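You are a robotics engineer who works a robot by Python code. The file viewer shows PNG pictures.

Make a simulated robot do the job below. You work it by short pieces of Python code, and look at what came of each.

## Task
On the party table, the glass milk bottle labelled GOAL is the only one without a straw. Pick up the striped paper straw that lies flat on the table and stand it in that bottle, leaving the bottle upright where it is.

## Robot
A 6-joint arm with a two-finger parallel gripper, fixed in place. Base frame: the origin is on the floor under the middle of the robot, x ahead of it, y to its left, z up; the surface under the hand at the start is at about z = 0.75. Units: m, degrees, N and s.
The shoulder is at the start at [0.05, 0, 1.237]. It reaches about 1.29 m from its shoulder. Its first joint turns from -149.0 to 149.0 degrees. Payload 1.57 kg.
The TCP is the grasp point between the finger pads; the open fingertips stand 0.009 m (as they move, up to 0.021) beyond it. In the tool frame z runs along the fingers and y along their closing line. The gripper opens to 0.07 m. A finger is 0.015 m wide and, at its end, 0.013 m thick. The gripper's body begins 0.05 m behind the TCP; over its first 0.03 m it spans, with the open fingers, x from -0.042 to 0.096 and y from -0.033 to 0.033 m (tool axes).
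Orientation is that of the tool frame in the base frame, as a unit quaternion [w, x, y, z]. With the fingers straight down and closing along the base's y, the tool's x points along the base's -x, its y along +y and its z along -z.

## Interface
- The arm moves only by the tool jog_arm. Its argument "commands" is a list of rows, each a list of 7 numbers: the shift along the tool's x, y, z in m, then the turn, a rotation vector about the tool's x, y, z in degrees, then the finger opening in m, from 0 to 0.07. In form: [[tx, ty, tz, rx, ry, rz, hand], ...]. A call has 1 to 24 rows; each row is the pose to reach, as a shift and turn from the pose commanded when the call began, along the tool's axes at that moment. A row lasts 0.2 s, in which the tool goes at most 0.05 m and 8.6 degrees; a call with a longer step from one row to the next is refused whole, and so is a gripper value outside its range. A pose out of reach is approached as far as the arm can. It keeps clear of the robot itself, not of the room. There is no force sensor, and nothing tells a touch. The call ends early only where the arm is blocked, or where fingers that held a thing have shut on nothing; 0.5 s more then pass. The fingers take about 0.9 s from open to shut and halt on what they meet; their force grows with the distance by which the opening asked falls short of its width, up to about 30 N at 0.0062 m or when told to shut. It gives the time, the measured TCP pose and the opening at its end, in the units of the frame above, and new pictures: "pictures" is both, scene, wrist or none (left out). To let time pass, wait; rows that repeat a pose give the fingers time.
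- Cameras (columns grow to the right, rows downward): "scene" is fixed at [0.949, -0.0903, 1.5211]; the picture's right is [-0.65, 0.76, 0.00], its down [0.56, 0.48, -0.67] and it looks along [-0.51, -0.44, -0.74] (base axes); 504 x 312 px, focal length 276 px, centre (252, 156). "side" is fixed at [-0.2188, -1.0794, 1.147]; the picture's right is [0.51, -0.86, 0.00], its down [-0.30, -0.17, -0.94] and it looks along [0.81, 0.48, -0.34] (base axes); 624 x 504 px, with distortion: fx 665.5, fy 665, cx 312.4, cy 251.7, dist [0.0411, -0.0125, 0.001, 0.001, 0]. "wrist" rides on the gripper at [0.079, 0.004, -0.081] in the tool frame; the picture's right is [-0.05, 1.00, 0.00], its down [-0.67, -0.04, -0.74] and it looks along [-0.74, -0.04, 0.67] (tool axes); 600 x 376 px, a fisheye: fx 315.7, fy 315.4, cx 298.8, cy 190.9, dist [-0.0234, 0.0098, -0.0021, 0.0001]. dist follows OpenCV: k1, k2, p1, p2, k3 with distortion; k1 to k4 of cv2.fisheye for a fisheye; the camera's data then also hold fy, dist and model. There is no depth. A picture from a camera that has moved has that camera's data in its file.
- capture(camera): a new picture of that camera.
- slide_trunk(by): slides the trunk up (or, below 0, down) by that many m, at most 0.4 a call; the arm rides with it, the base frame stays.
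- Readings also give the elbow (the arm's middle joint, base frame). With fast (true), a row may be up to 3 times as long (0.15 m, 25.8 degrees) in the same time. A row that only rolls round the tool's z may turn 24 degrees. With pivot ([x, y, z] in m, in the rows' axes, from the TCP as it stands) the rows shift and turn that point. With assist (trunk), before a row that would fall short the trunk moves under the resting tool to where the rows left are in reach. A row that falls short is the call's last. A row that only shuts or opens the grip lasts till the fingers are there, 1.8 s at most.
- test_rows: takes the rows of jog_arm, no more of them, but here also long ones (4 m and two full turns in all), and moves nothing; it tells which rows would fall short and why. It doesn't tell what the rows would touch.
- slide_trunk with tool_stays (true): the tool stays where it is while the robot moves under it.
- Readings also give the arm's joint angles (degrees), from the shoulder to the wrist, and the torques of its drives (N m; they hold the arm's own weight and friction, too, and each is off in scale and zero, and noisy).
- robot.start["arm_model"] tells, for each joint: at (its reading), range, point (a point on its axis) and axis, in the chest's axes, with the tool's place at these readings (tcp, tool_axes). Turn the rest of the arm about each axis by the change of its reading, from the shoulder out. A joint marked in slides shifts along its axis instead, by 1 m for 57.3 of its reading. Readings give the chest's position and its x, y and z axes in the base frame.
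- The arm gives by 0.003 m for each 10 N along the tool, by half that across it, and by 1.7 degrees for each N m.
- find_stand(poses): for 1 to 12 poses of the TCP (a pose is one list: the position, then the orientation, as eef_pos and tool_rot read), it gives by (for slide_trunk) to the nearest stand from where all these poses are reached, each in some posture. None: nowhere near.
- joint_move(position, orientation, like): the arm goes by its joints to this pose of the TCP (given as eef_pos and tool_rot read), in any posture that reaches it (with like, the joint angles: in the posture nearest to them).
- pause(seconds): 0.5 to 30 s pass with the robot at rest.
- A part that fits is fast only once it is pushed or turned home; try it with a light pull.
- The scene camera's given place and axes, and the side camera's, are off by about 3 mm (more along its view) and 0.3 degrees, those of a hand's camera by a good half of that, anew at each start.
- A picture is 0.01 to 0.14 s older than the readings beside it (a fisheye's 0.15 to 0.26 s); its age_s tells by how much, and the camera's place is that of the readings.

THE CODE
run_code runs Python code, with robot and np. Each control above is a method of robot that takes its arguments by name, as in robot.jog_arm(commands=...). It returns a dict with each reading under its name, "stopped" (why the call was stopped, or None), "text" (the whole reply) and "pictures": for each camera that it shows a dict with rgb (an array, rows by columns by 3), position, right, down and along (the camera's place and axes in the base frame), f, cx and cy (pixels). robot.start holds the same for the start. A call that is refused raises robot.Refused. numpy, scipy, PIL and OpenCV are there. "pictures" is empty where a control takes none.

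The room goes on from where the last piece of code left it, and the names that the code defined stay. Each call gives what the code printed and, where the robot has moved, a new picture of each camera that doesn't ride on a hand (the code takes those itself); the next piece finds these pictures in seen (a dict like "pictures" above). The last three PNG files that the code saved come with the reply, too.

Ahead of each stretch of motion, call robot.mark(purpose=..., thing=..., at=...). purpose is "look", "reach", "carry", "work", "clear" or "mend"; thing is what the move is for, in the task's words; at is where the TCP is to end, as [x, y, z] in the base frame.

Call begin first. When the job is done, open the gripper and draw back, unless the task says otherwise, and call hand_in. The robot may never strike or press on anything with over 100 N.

Request:
begin()

```text
The code runs in /workdir/runs/start0.
clock: 0.0
eef_pos: [0.5199, -0.4909, 1.0501]
tool_rot: [0.0, 0.001, 1.0, 0.0]
opening: 0.0698
joint angles: [46.2, 0.0, 6.0, 5.4, 0.0, -90.0, -46.2]
joint torques: [-0.13, 0.05, -0.22, 0.19, 0.0, -0.03, 0.0]
elbow: [0.452, -0.417, 1.2381]
trunk travel left (down, up): [-0.732, 0.238]
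chest position: [0.0007, -0.0007, 1.2373]
chest axes: [[1.0, 0.0, 0.0], [0.0, 1.0, 0.0], [0.0, 0.0, 1.0]]
at 0 s; pictures: scene, side
```

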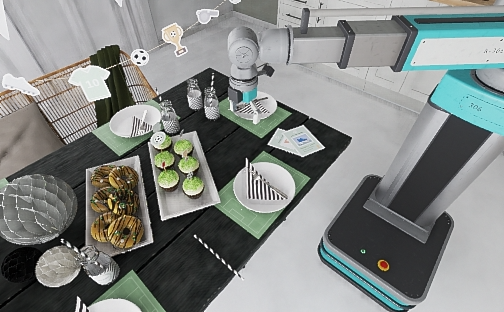

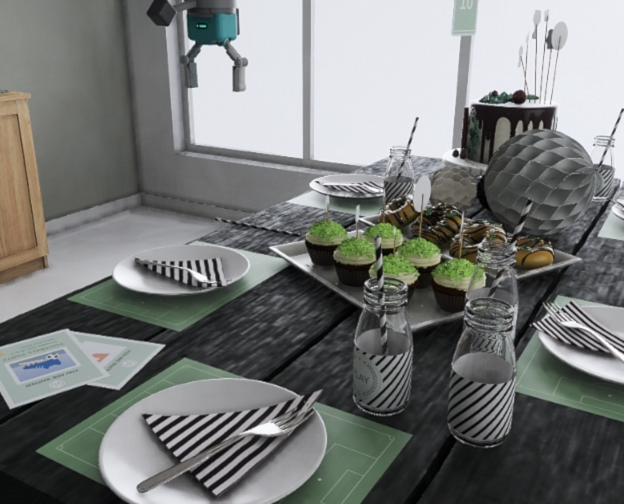

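```python
from PIL import Image
import cv2
print(robot.start.keys())
print(robot.start['arm_model'])
P=robot.start['pictures']
for k,v in P.items():
    print(k,{a:b for a,b in v.items() if a!='rgb'})
def save(img,name,box=None,s=3):
    im=Image.fromarray(np.asarray(img).astype(np.uint8))
    if box: im=im.crop(box)
    im=im.resize((int(im.width*s),int(im.height*s)),Image.LANCZOS)
    im.save(name)
save(P['scene']['rgb'],'a.png',s=3)
save(P['side']['rgb'],'b.png',s=2.4)
w=robot.capture(camera='wrist')
print(w['text'])
W0=w['pictures']['wrist']
print({a:b for a,b in W0.items() if a!='rgb'})
save(W0['rgb'],'c.png',s=2.5)
```

```text
dict_keys(['stopped', 'text', 'clock', 'eef_pos', 'tool_rot', 'opening', 'joint angles', 'joint torques', 'elbow', 'trunk travel left (down, up)', 'chest position', 'chest axes', 'pictures', 'arm_model'])
{'at': [46.17, 0.0, 6.02, 5.39, -0.01, -90.0, -46.17], 'range': [[-147.0, 147.0], [0.0, 0.0], [0.0, 18.0], [0.0, 18.0], [-164.0, 164.0], [-115.0, 115.0], [-172.0, 172.0]], 'point': [[0.0499, 0.0, -0.1098], [0.0499, 0.0, 0.0002], [0.372, -0.3355, 0.0002], [0.4511, -0.4179, 0.0002], [0.4511, -0.4179, 0.0002], [0.5203, -0.49, 0.0002], [0.5203, -0.49, -0.0648]], 'axis': [[0.0, 0.0, -1.0], [0.0, 0.0, 0.0], [0.6925, -0.7214, 0.0001], [0.6925, -0.7214, 0.0001], [0.6925, -0.7214, 0.0001], [-0.7214, -0.6925, 0.0001], [0.0, -0.0001, -1.0]], 'slides': [False, False, True, True, False, False, False], 'tcp': [0.5203, -0.49, -0.1859], 'tool_axes': [[-1.0, 0.0, 0.0], [0.0, 1.0, -0.0001], [0.0, -0.0001, -1.0]]}
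scene {'position': array([ 0.949 , -0.0903,  1.5211]), 'right': array([-0.6521,  0.7581,  0.    ]), 'down': array([ 0.5602,  0.4819, -0.6738]), 'along': array([-0.5108, -0.4394, -0.7389]), 'f': 276.1, 'cx': 252.0, 'cy': 156.0, 'age_s': 0.054}
wrist {'position': array([ 0.4422, -0.4855,  1.1317]), 'right': array([0.0532, 0.9986, 0.001 ]), 'down': array([ 0.6666, -0.0363,  0.7445]), 'along': array([ 0.7436, -0.039 , -0.6676]), 'f': 315.7, 'cx': 298.8, 'cy': 190.9, 'fy': 315.4, 'dist': array([-0.0234,  0.0098, -0.0021,  0.0001]), 'model': 'fisheye', 'age_s': 0.217}
side {'position': array([-0.2188, -1.0794,  1.147 ]), 'right': array([ 0.5078, -0.8615,  0.    ]), 'down': array([-0.2969, -0.175 , -0.9387]), 'along': array([ 0.8087,  0.4767, -0.3446]), 'f': 665.5, 'cx': 312.4, 'cy': 251.7, 'fy': 665.0, 'dist': array([ 0.0411, -0.0125,  0.001 ,  0.001 ,  0.    ]), 'model': 'radial', 'age_s': 0.053}
taken
{'position': array([ 0.4422, -0.4855,  1.1317]), 'right': array([0.0532, 0.9986, 0.001 ]), 'down': array([ 0.6666, -0.0363,  0.7445]), 'along': array([ 0.7436, -0.039 , -0.6676]), 'f': 315.7, 'cx': 298.8, 'cy': 190.9, 'fy': 315.4, 'dist': array([-0.0234,  0.0098, -0.0021,  0.0001]), 'model': 'fisheye', 'age_s': 0.217}
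at 0 s; pictures: a.png, b.png, c.png
```

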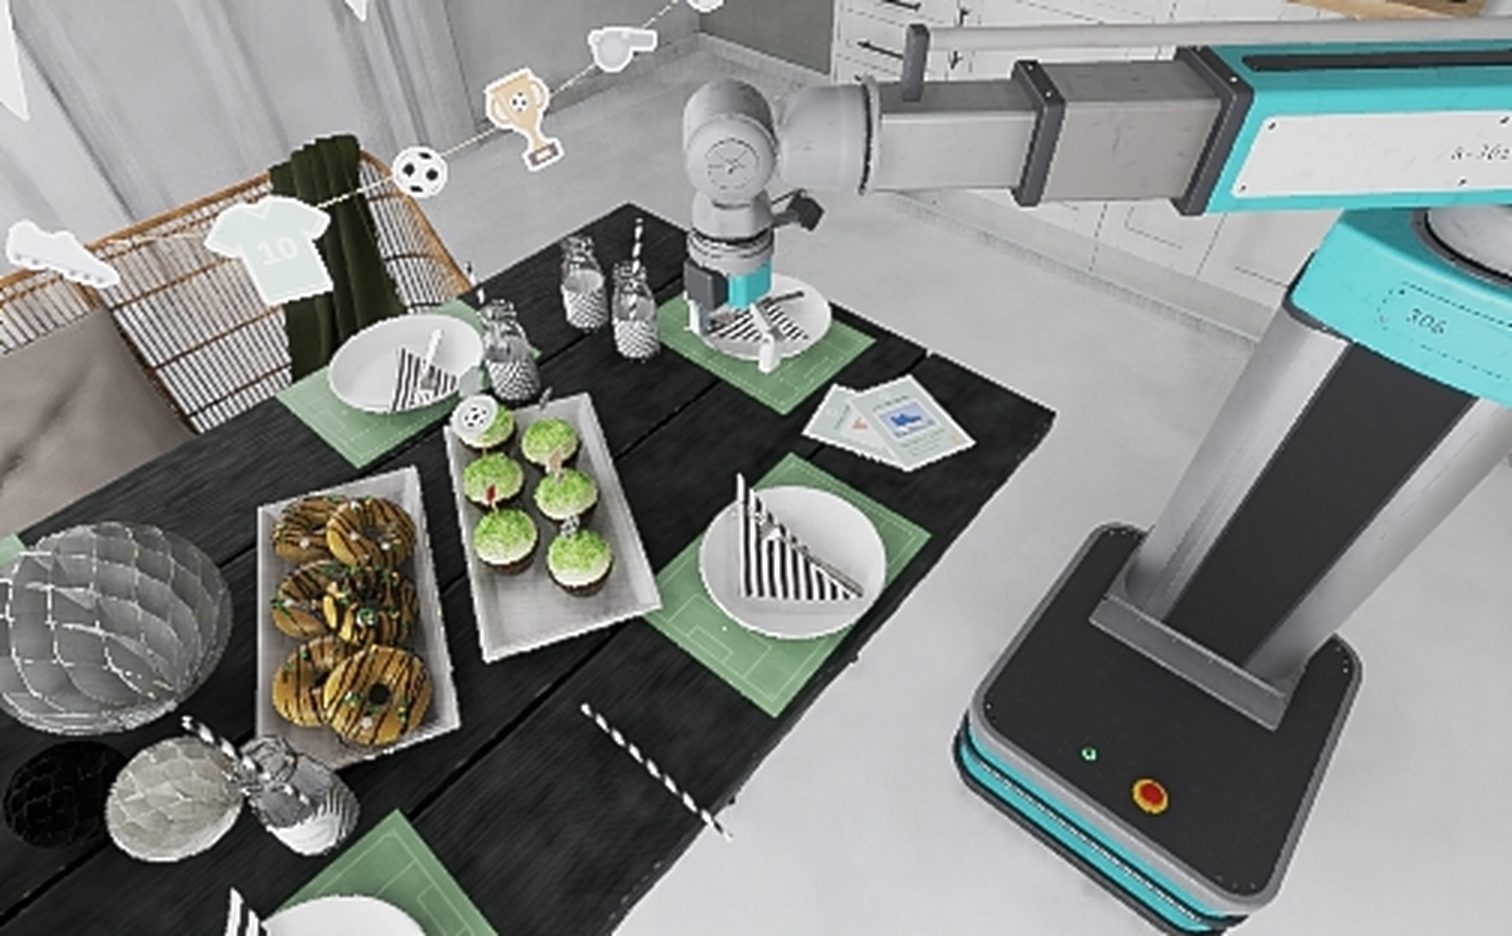

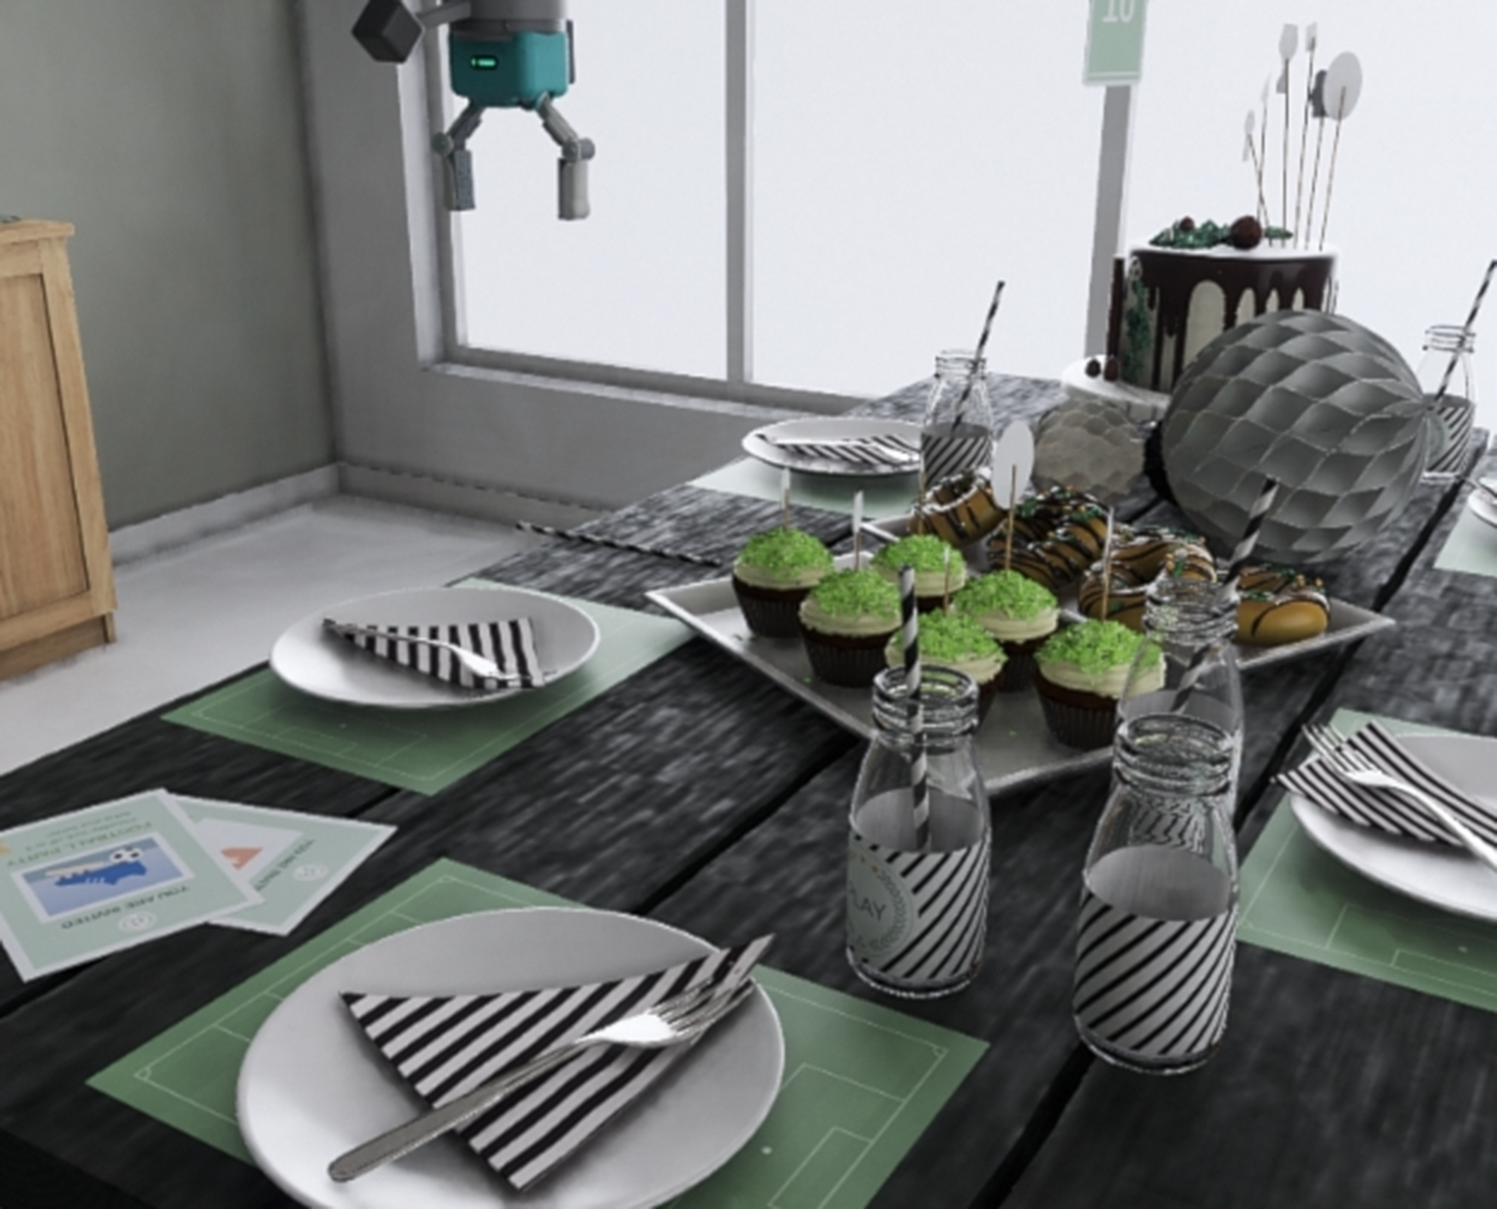

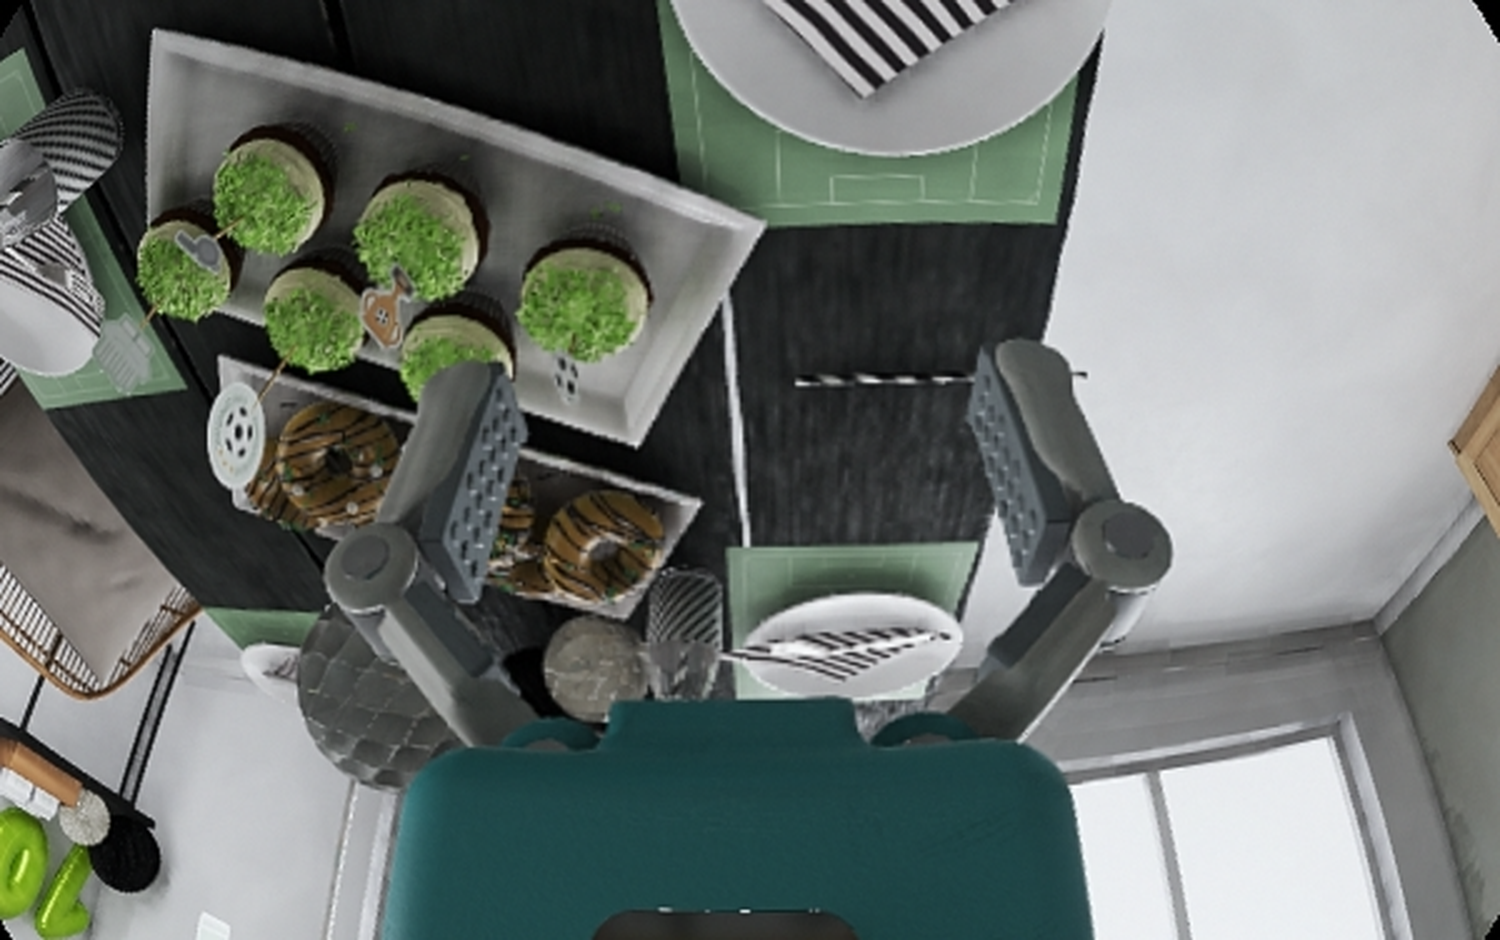

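```python
from scipy.spatial.transform import Rotation as Rot
def Kof(c): return np.array([[c['f'],0,c['cx']],[0,c.get('fy',c['f']),c['cy']],[0,0,1.]])
def Rof(c): return np.array([c['right'],c['down'],c['along']],float)
def ray(c,u,v):
    p=np.array([[[u,v]]],float)
    if c.get('model')=='fisheye': n=cv2.fisheye.undistortPoints(p,Kof(c),np.array(c['dist'],float))[0,0]
    elif 'dist' in c: n=cv2.undistortPoints(p,Kof(c),np.array(c['dist'],float))[0,0]
    else: n=np.array([(u-c['cx'])/c['f'],(v-c['cy'])/c['f']])
    d=Rof(c).T@np.array([n[0],n[1],1.]); return np.array(c['position'],float),d/np.linalg.norm(d)
def proj(c,X):
    X=np.atleast_2d(np.array(X,float)); Y=(X-c['position'])@Rof(c).T
    if c.get('model')=='fisheye':
        r=np.hypot(Y[:,0],Y[:,1]); th=np.arctan2(r,Y[:,2]); k=c['dist']
        td=th*(1+k[0]*th**2+k[1]*th**4+k[2]*th**6+k[3]*th**8)
        return np.c_[c['cx']+c['f']*td*Y[:,0]/r, c['cy']+c['fy']*td*Y[:,1]/r]
    return cv2.projectPoints(Y,np.zeros(3),np.zeros(3),Kof(c),np.array(c.get('dist',np.zeros(5)),float))[0][:,0]
def onz(c,u,v,z):
    o,d=ray(c,u,v); return o+d*(z-o[2])/d[2]
def tri(obs):
    A=np.zeros((3,3));b=np.zeros(3)
    rs=[ray(*o) for o in obs]
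    for o,d in rs:
        M=np.eye(3)-np.outer(d,d);A+=M;b+=M@o
    X=np.linalg.solve(A,b)
    return X,[float(np.linalg.norm(np.cross(X-o,d))) for o,d in rs]
from PIL import ImageDraw
def zoom(c,name,box,s,step=10,pts=None,gamma=1.0):
    a=(255*(np.asarray(c['rgb'])/255.)**gamma).astype(np.uint8)
    im=Image.fromarray(a).crop(box); im=im.resize((int(im.width*s),int(im.height*s)),Image.BICUBIC)
    d=ImageDraw.Draw(im)
    for u in range((box[0]//step+1)*step,box[2],step):
        x=(u+.5-box[0])*s; d.line([(x,0),(x,8)],fill=(255,255,0)); d.text((x+2,8),str(u),fill=(255,255,0))
    for v in range((box[1]//step+1)*step,box[3],step):
        y=(v+.5-box[1])*s; d.line([(0,y),(8,y)],fill=(255,255,0)); d.text((10,y-5),str(v),fill=(255,255,0))
    if pts is not None:
        for u,v in pts:
            x=(u+.5-box[0])*s;y=(v+.5-box[1])*s; d.ellipse([x-1.5,y-1.5,x+1.5,y+1.5],fill=(255,0,0))
    im.save(name)
def avg(cam,n=8):
    L=[robot.capture(camera=cam)['pictures'][cam] for i in range(n)]
    c=dict(L[-1]); c['rgb']=np.mean([l['rgb'].astype(float) for l in L],0); return c
S0=avg('scene');D0=avg('side');W0=avg('wrist')
zoom(S0,'a.png',(180,220,260,290),14)
zoom(S0,'b.png',(145,60,235,140),13,gamma=.8)
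zoom(D0,'c.png',(340,220,540,460),5.5)
```

```text
at 0 s; pictures: a.png, b.png, c.png
```

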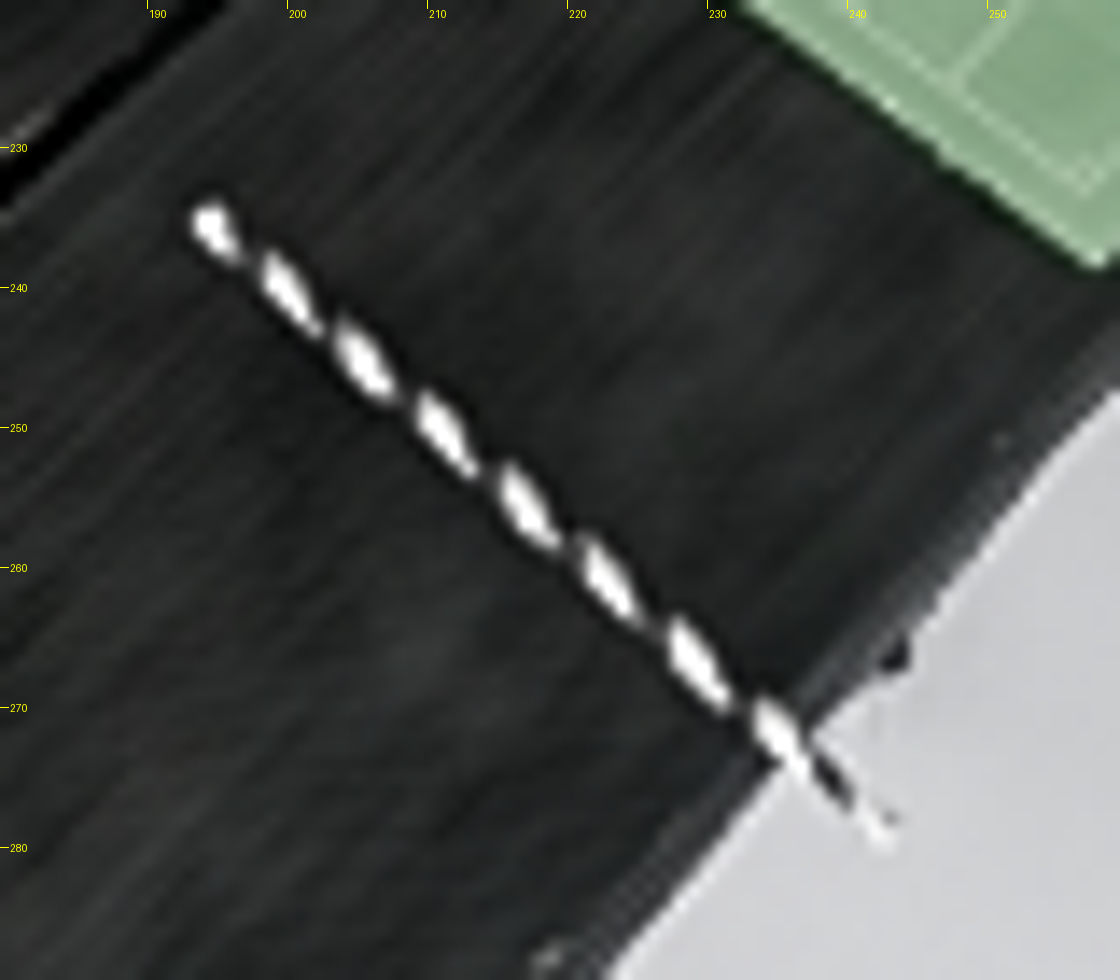

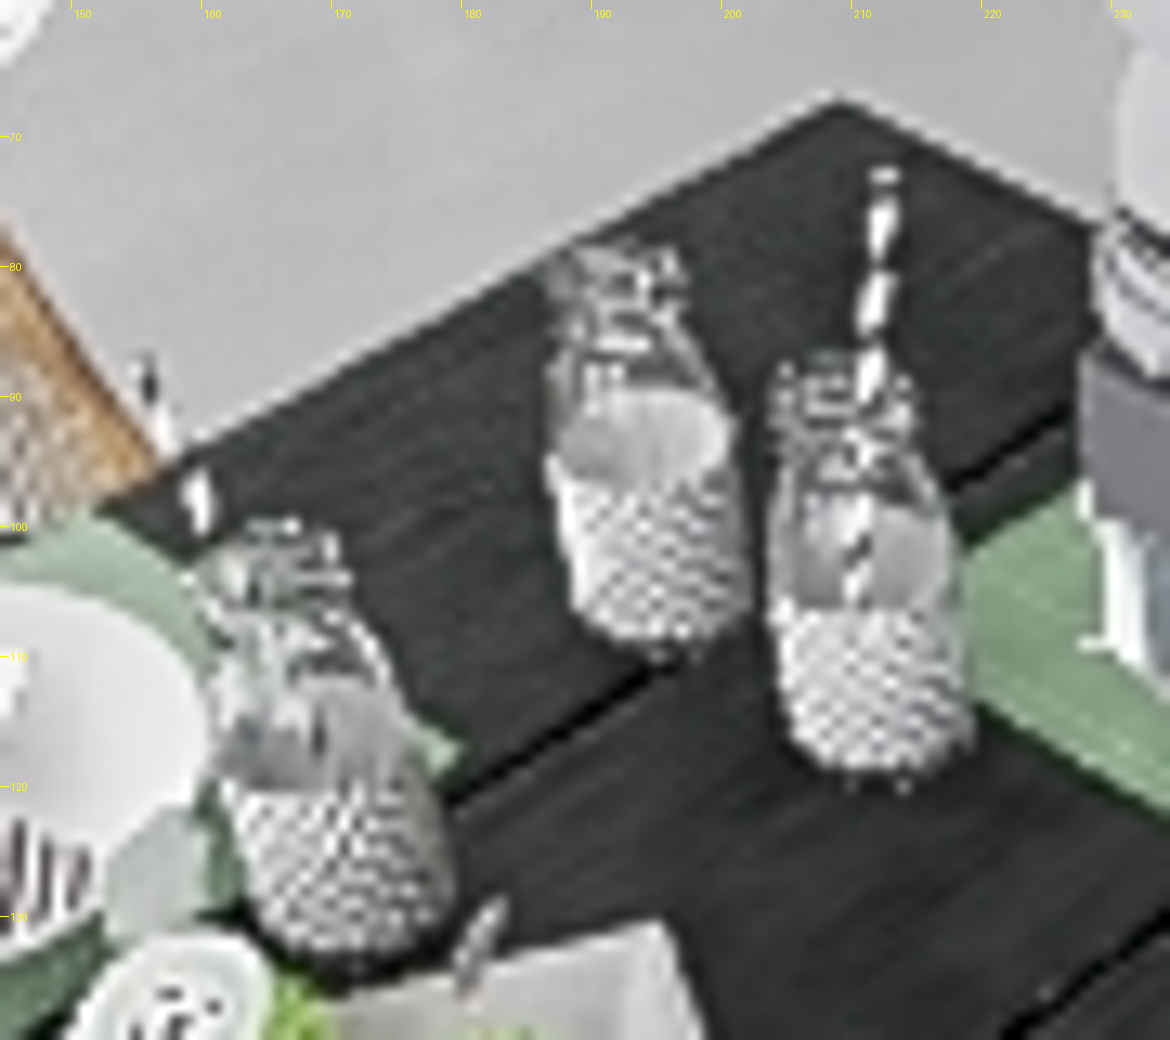

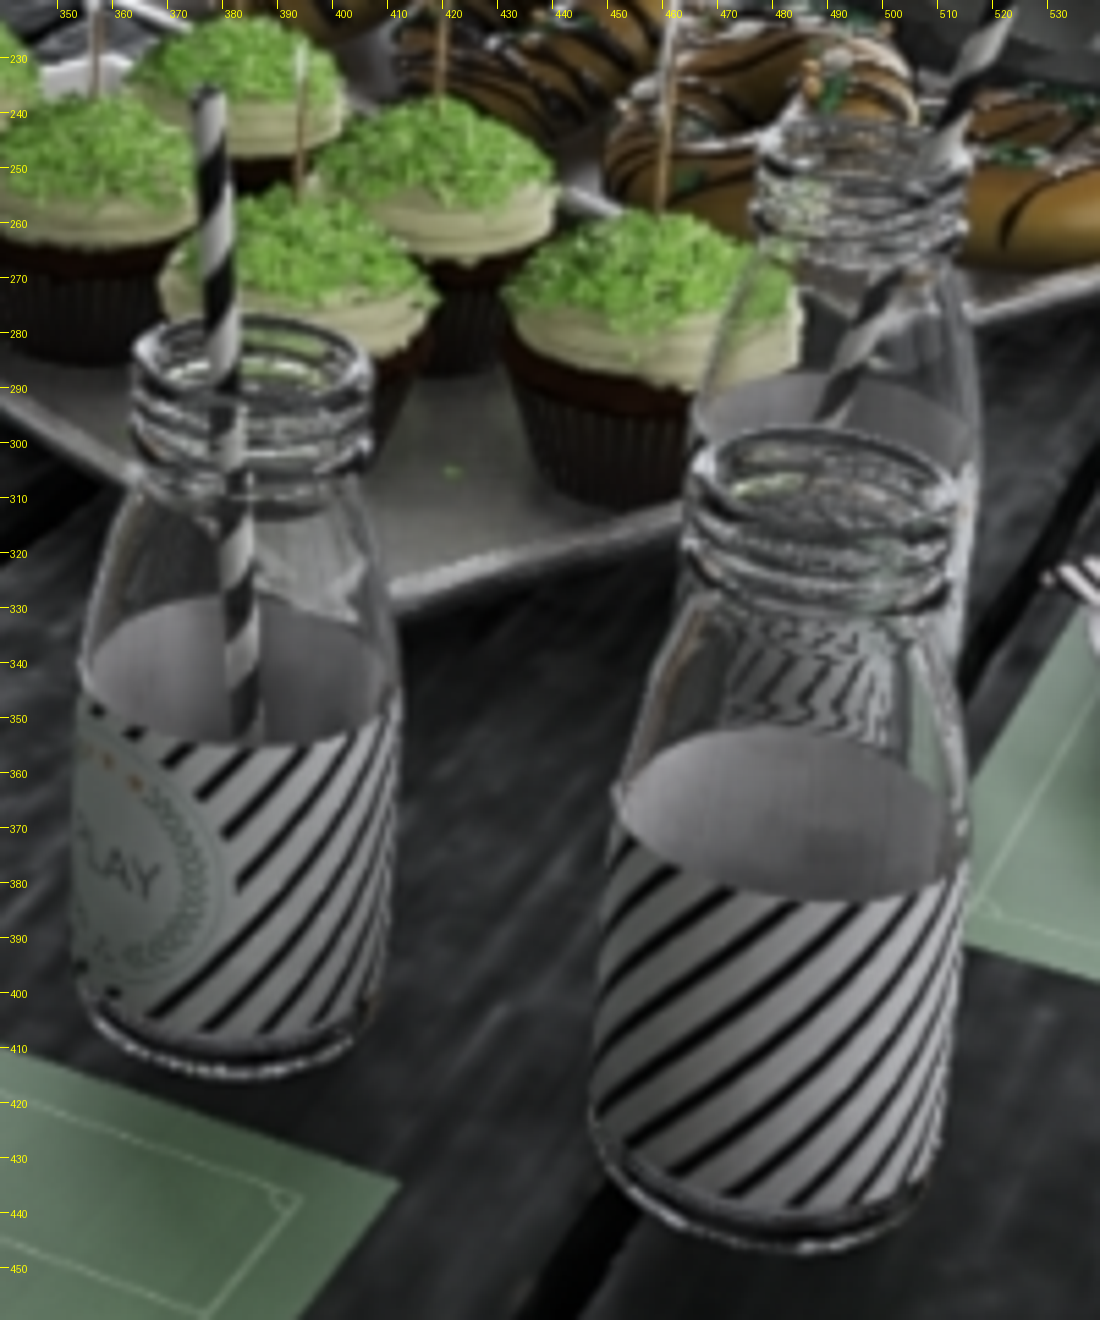

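```python
print('mouth',tri([(S0,192,80.5),(D0,489.3,307.5)]))
print('play mouth',tri([(S0,209.2,89.3),(D0,385.5,285)]))
print('play straw top',tri([(S0,212.6,72.7),(D0,377.3,236)]))
print('3rd mouth',tri([(S0,165.3,102.3),(D0,496.5,247)]))
print('label top',tri([(S0,194,93),(D0,482.5,367.5)]))
for z in (.75,.753,.756): print(onz(S0,193.8,234.7,z),onz(S0,243.2,279.2,z))
zoom(W0,'a.png',(300,120,450,180),9)
zoom(D0,'b.png',(160,200,320,280),9)
zoom(W0,'c.png',(260,50,450,240),6)
```

```text
mouth (array([ 0.34998981, -0.93441303,  0.88496838]), [5.4104105013838414e-05, 5.4104105013811085e-05])
play mouth (array([ 0.34826805, -0.83109363,  0.88625722]), [0.0009548335228106966, 0.000954833522810872])
play straw top (array([ 0.31965742, -0.83289528,  0.94663202]), [0.0004978455732959812, 0.0004978455732957704])
3rd mouth (array([ 0.51578735, -0.89419354,  0.88652312]), [0.0008196183029306292, 0.0008196183029309734])
label top (array([ 0.35002084, -0.9346372 ,  0.82247447]), [0.0012710066834130055, 0.001271006683412927])
[ 0.77202769 -0.47283522  0.75      ] [ 0.77094421 -0.27464979  0.75      ]
[ 0.77271621 -0.47134695  0.753     ] [ 0.77163694 -0.27393256  0.753     ]
[ 0.77340473 -0.46985868  0.756     ] [ 0.77232968 -0.27321534  0.756     ]
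at 0 s; pictures: a.png, b.png, c.png
```

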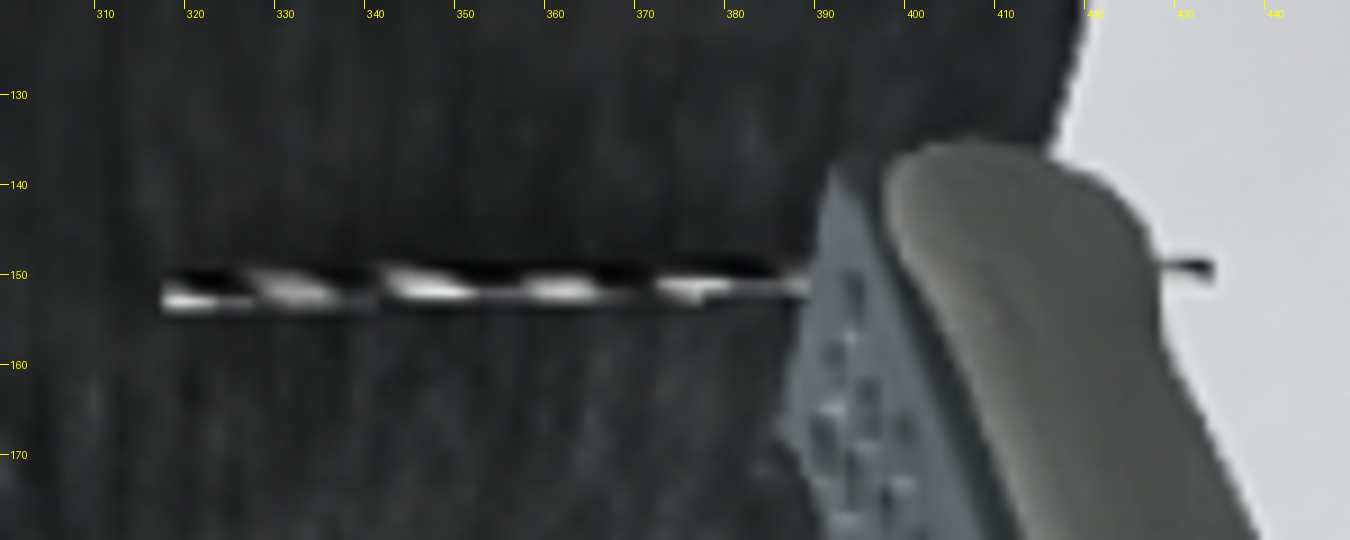

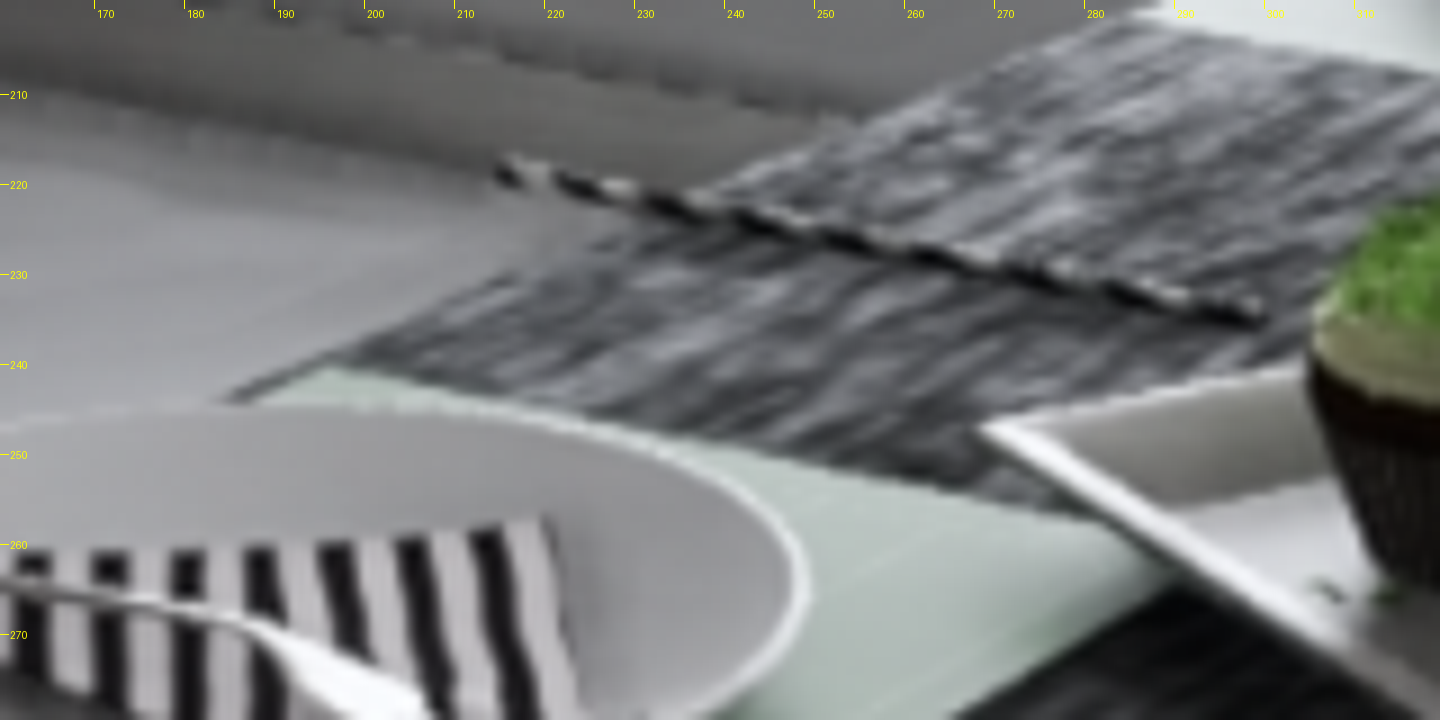

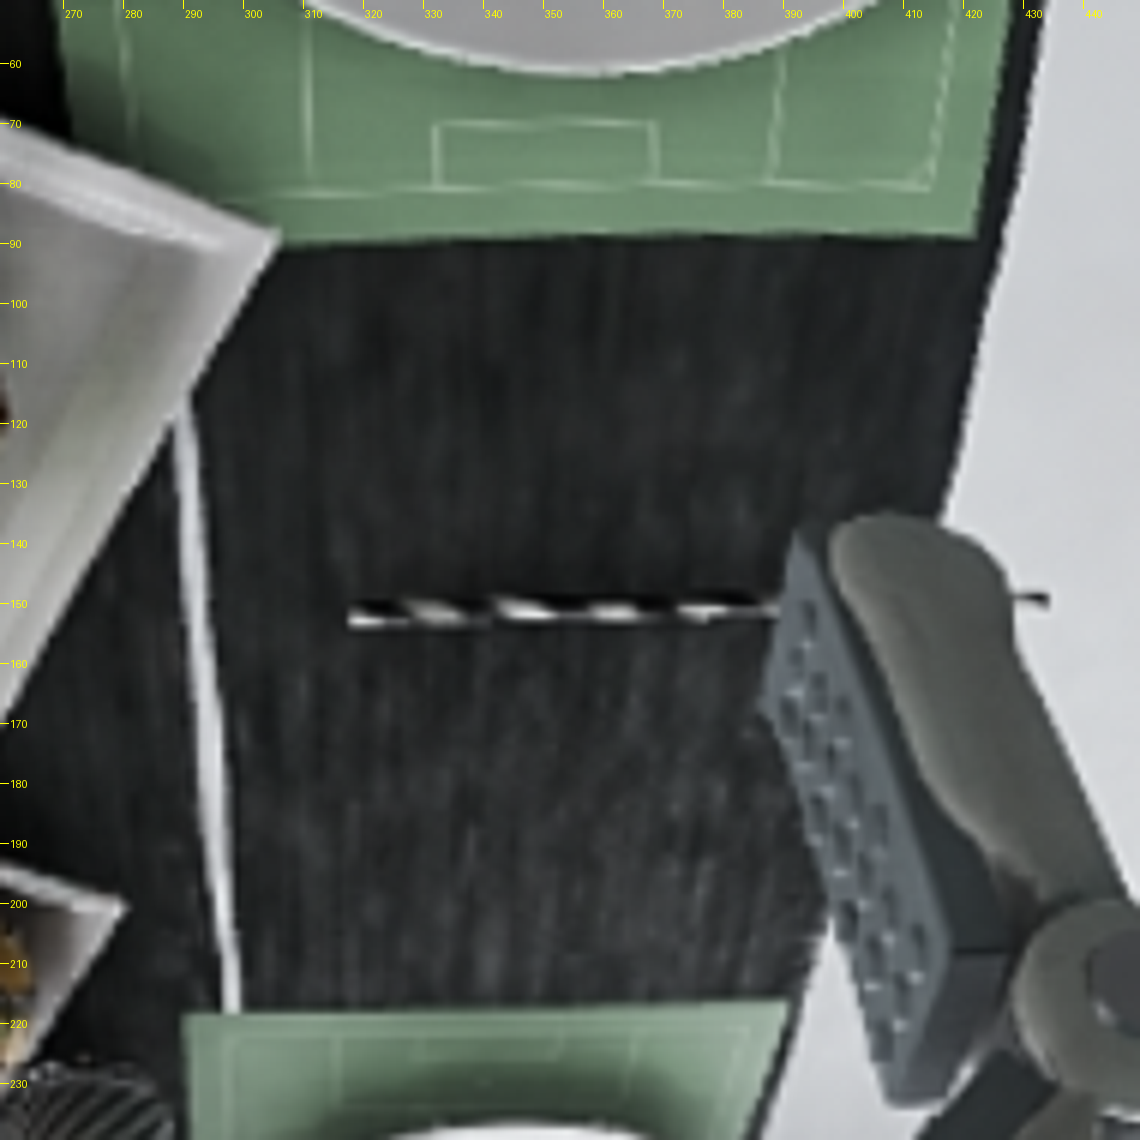

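```python
A_obs=[(S0,193.8,234.7),(D0,299.7,234.7),(W0,317.6,152)]
B_obs=[(S0,243.2,279.2),(D0,215,218.2),(W0,434.3,150)]
for o in (A_obs,B_obs):
    print(tri(o)); print(' ',tri(o[:2]),'\n ',tri([o[0],o[2]]),'\n ',tri(o[1:]))
print('mat corner',tri([(S0,257.7,238.8),(D0,195.5,240),(W0,421.7,89)]))
print('tray corner',tri([(S0,220,202.3),(D0,268.5,247),(W0,306.3,88.5)]))
print('mat corner2',onz(D0,412.3,434.8,.75), proj(S0,onz(D0,412.3,434.8,.75)))
print('mat corner3',tri([(S0,261.5,137.5),(D0,184.5,357.3)]))
print('mat corner4',tri([(S0,291,113),(D0,35.7,451)]))
for uv in [(209,67),(351.5,137),(236,272)]: print(onz(S0,*uv,.75))
# garland rays
for nm,uv in dict(shoe=(20,84),shirt=(89,80),ball=(140,57),cup=(173,39),whistle=(207,15),ball2=(235,0)).items():
    print(nm,[onz(S0,*uv,z).round(2) for z in (1.1,1.2,1.25,1.3)])
for uv in [(464,33),(464,0)]:
    o,d=ray(D0,*uv); print([ (o+d*t).round(3) for t in (.8,.9,1,1.1,1.2)])
zoom(S0,'a.png',(0,0,300,160),5,step=20)
zoom(D0,'b.png',(400,0,624,200),6,step=20)
zoom(D0,'c.png',(130,0,280,110),9,step=20)
```

```text
(array([ 0.77191616, -0.47097116,  0.75375668]), [0.0009538072796176815, 0.002361966915894535, 0.0019546098935725267])
  (array([ 0.77215899, -0.46966169,  0.75380822]), [0.0014259773864125052, 0.0014259773864121954]) 
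  (array([ 0.77287764, -0.4722417 ,  0.75266247]), [0.0007169055396256683, 0.0007169055396257644]) 
  (array([ 0.76889422, -0.47184156,  0.7557138 ]), [0.0017768283261217028, 0.0017768283261219051])
(array([ 0.77165143, -0.27388466,  0.7542619 ]), [0.0003565015757019071, 0.00217271464580159, 0.0022174048958724085])
  (array([ 0.77130659, -0.27275661,  0.75447463]), [0.0010613560266893088, 0.001061356026689231]) 
  (array([ 0.77241   , -0.27470306,  0.75361187]), [0.0011112019047301133, 0.0011112019047299915]) 
  (array([ 0.76951453, -0.27547552,  0.75578968]), [0.0020698734745441985, 0.002069873474544066])
mat corner (array([ 0.65726826, -0.31923102,  0.75077695]), [0.00032627927512676703, 0.0019271795332491232, 0.002145011559310864])
tray corner (array([ 0.64723572, -0.48480173,  0.76993769]), [0.0009931463753852447, 0.0012363352092563155, 0.001547463306845928])
mat corner2 [ 0.3110927  -0.88139271  0.75      ] [[211.19223059 107.35971073]]
mat corner3 (array([ 0.3151246 , -0.5854414 ,  0.75046632]), [0.00021535778441983527, 0.00021535778441984717])
mat corner4 (array([ 0.10776374, -0.58473651,  0.75015158]), [0.001958937390428516, 0.0019589373904287883])
[ 0.077219   -1.14385946  0.75      ]
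[ 0.07566284 -0.31227824  0.75      ]
[ 0.7696911 -0.3022172  0.75     ]
shoe [array([ 0.87, -0.99,  1.1 ]), array([ 0.89, -0.78,  1.2 ]), array([ 0.9 , -0.67,  1.25]), array([ 0.91, -0.56,  1.3 ])]
shirt [array([ 0.74, -0.87,  1.1 ]), array([ 0.79, -0.68,  1.2 ]), array([ 0.81, -0.59,  1.25]), array([ 0.84, -0.5 ,  1.3 ])]
ball [array([ 0.57, -0.87,  1.1 ]), array([ 0.66, -0.68,  1.2 ]), array([ 0.71, -0.59,  1.25]), array([ 0.75, -0.5 ,  1.3 ])]
cup [array([ 0.43, -0.89,  1.1 ]), array([ 0.55, -0.7 ,  1.2 ]), array([ 0.61, -0.6 ,  1.25]), array([ 0.68, -0.51,  1.3 ])]
whistle [array([ 0.21, -0.95,  1.1 ]), array([ 0.39, -0.75,  1.2 ]), array([ 0.47, -0.65,  1.25]), array([ 0.56, -0.54,  1.3 ])]
ball2 [array([ 0.02, -0.98,  1.1 ]), array([ 0.24, -0.77,  1.2 ]), array([ 0.35, -0.66,  1.25]), array([ 0.46, -0.56,  1.3 ])]
[array([ 0.54 , -0.827,  1.119]), array([ 0.635, -0.796,  1.116]), array([ 0.73 , -0.764,  1.112]), array([ 0.824, -0.733,  1.109]), array([ 0.919, -0.701,  1.105])]
[array([ 0.54 , -0.825,  1.153]), array([ 0.634, -0.793,  1.154]), array([ 0.729, -0.761,  1.155]), array([ 0.824, -0.729,  1.155]), array([ 0.919, -0.697,  1.156])]
at 0 s; pictures: a.png, b.png, c.png
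```

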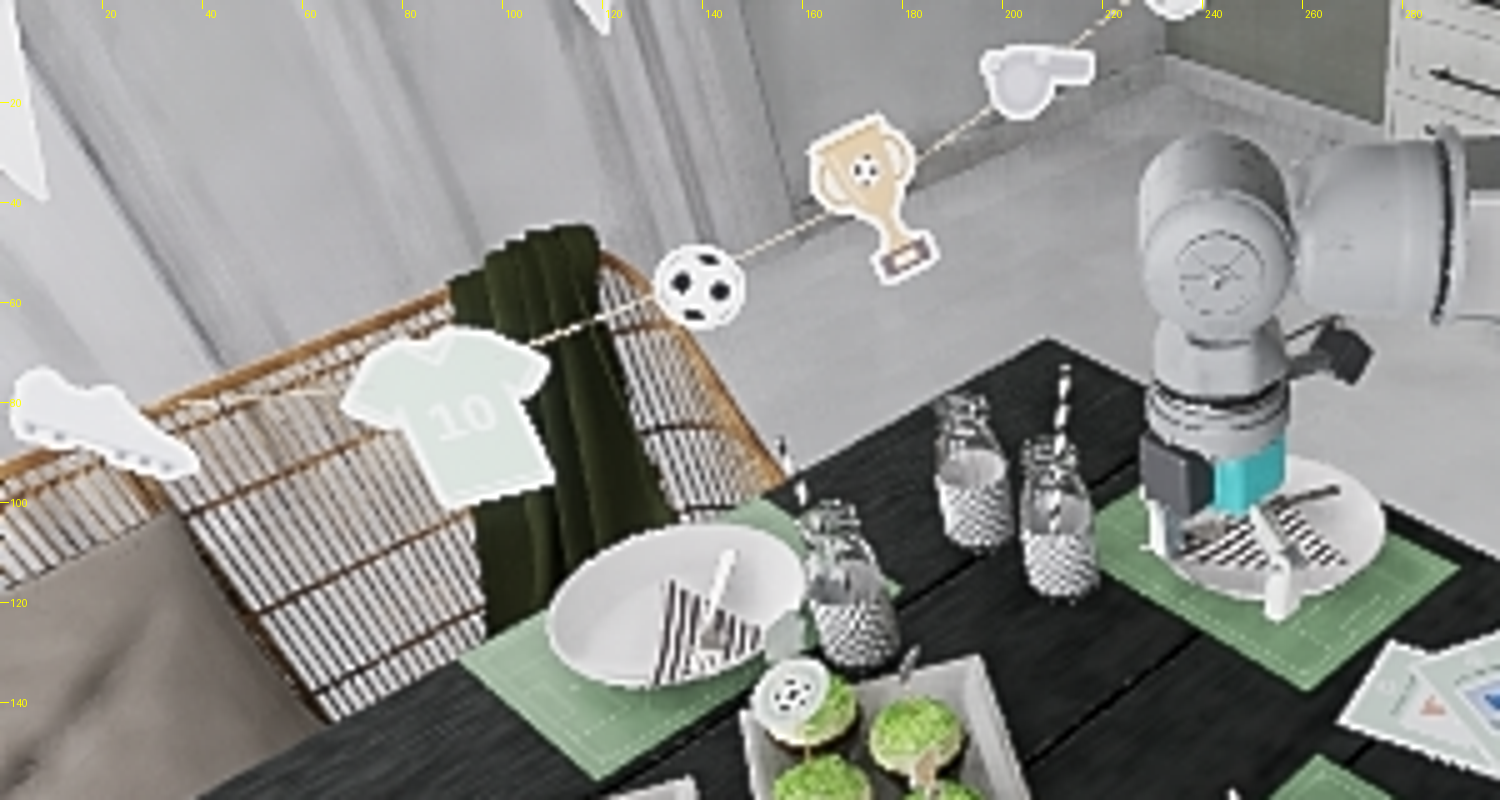

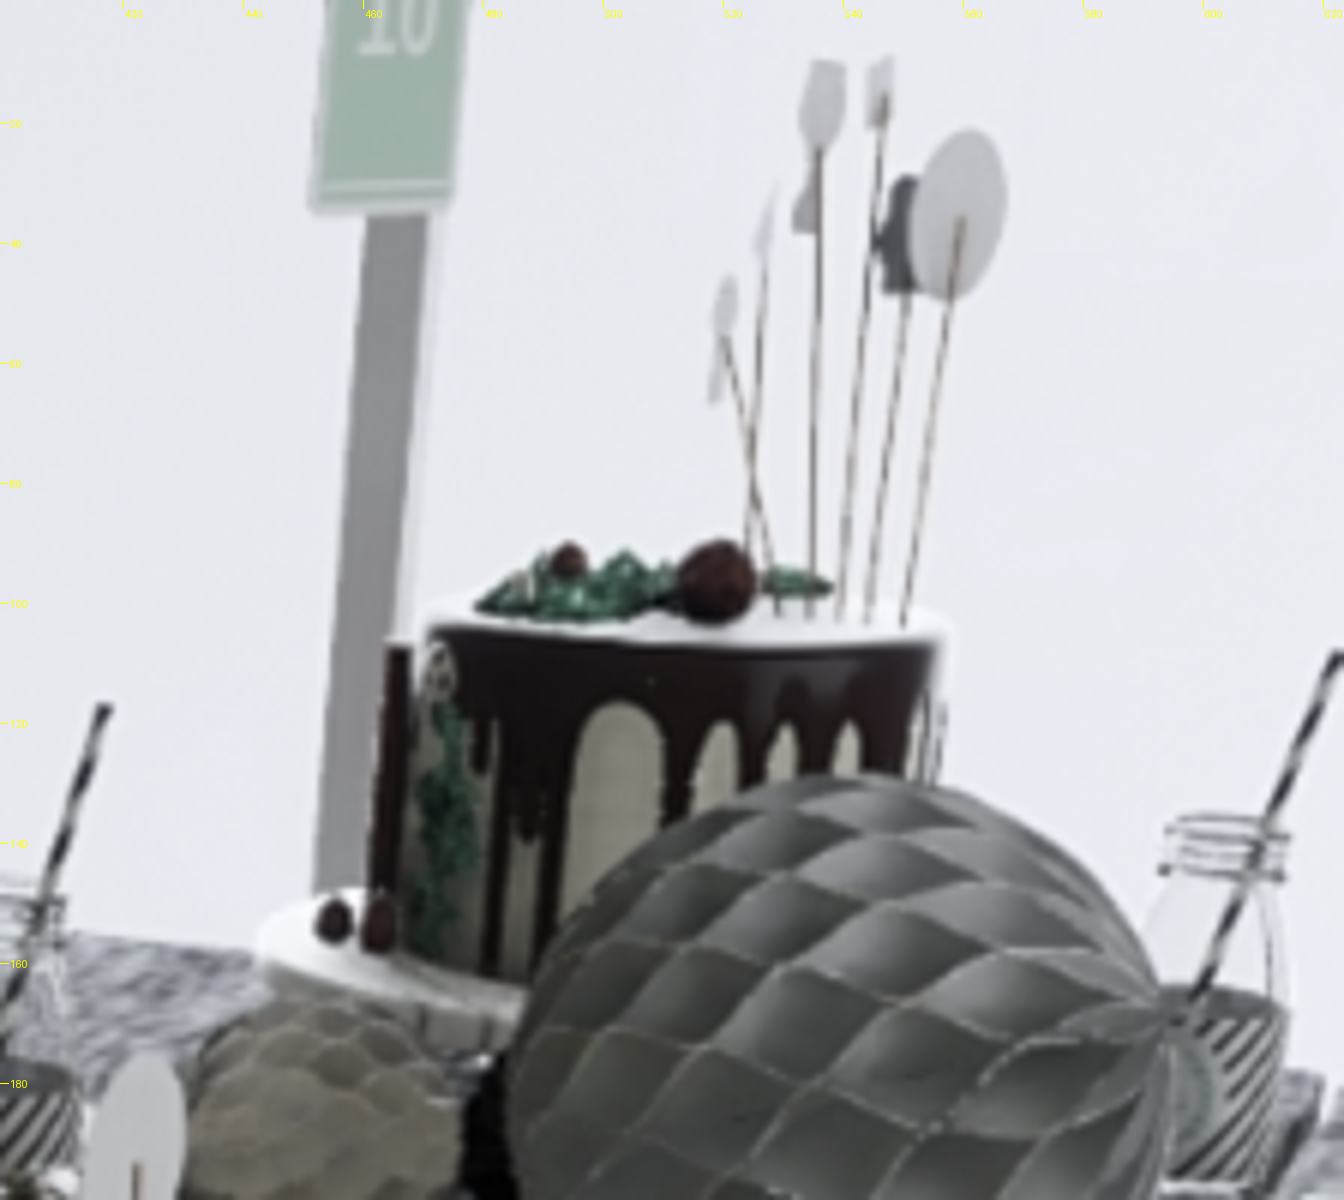

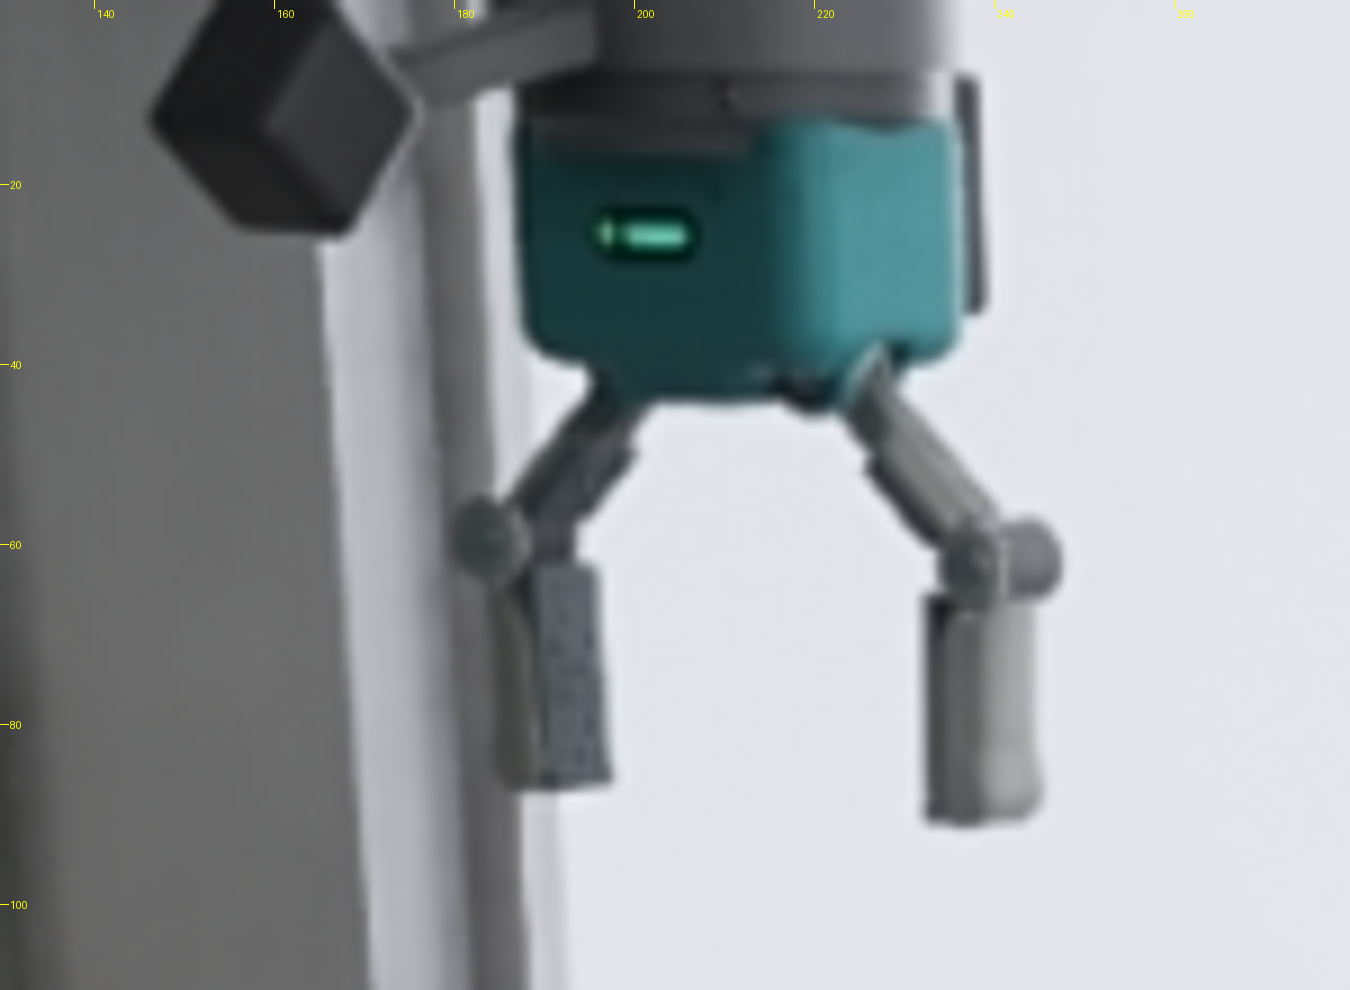

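```python
a=tri([(S0,110,96),(D0,451,34.5)]);b=tri([(S0,86,102),(D0,475,34)]);print(a,b)
def ony(c,u,v,y):
    o,d=ray(c,u,v); return o+d*(y-o[1])/d[1]
for y in (-.72,-.745,-.77):
  print(y)
  for nm,uv in dict(shoe=(20,84),shoeb=(37,95),shirt=(89,70),ball=(140,57),ballb=(141,65.5),cup=(173,35),cupb=(181,55),whistle=(207,12),whb=(204,23.5),ball2b=(235,3.5),str1=(222,1)).items():
    print('  ',nm,ony(S0,*uv,y).round(3))
print('topper',tri([(S0,158,138),(D0,422,191),(W0,94,174)]))
print('3rd straw top',tri([(S0,156,87),(D0,530,200)]))
```

```text
(array([ 0.74217743, -0.74110023,  1.10891797]), [0.0005560839647523325, 0.0005560839647524003]) (array([ 0.79417897, -0.76016731,  1.10917425]), [0.0007832032855021806, 0.0007832032855023491])
-0.72
   shoe [ 0.892 -0.72   1.226]
   shoeb [ 0.879 -0.72   1.194]
   shirt [ 0.767 -0.72   1.2  ]
   ball [ 0.643 -0.72   1.181]
   ballb [ 0.647 -0.72   1.16 ]
   cup [ 0.535 -0.72   1.199]
   cupb [ 0.523 -0.72   1.139]
   whistle [ 0.41  -0.72   1.221]
   whb [ 0.426 -0.72   1.195]
   ball2b [ 0.296 -0.72   1.214]
   str1 [ 0.349 -0.72   1.234]
-0.745
   shoe [ 0.89  -0.745  1.214]
   shoeb [ 0.876 -0.745  1.181]
   shirt [ 0.759 -0.745  1.187]
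   ball [ 0.631 -0.745  1.167]
   ballb [ 0.635 -0.745  1.145]
   cup [ 0.519 -0.745  1.186]
   cupb [ 0.506 -0.745  1.123]
   whistle [ 0.389 -0.745  1.21 ]
   whb [ 0.405 -0.745  1.182]
   ball2b [ 0.27  -0.745  1.202]
   str1 [ 0.326 -0.745  1.223]
-0.77
   shoe [ 0.887 -0.77   1.203]
   shoeb [ 0.873 -0.77   1.168]
   shirt [ 0.752 -0.77   1.174]
   ball [ 0.619 -0.77   1.154]
   ballb [ 0.623 -0.77   1.131]
   cup [ 0.503 -0.77   1.174]
   cupb [ 0.489 -0.77   1.108]
   whistle [ 0.367 -0.77   1.198]
   whb [ 0.385 -0.77   1.169]
   ball2b [ 0.244 -0.77   1.19 ]
   str1 [ 0.302 -0.77   1.212]
topper (array([ 0.65690944, -0.74484566,  0.89934756]), [0.0017364833401887886, 0.0008686684439495953, 0.0013083576376621965])
3rd straw top (array([ 0.52053261, -0.92313333,  0.94483645]), [0.0006741828734014182, 0.0006741828734017875])
at 0 s; pictures: none, as the robot has not moved
```

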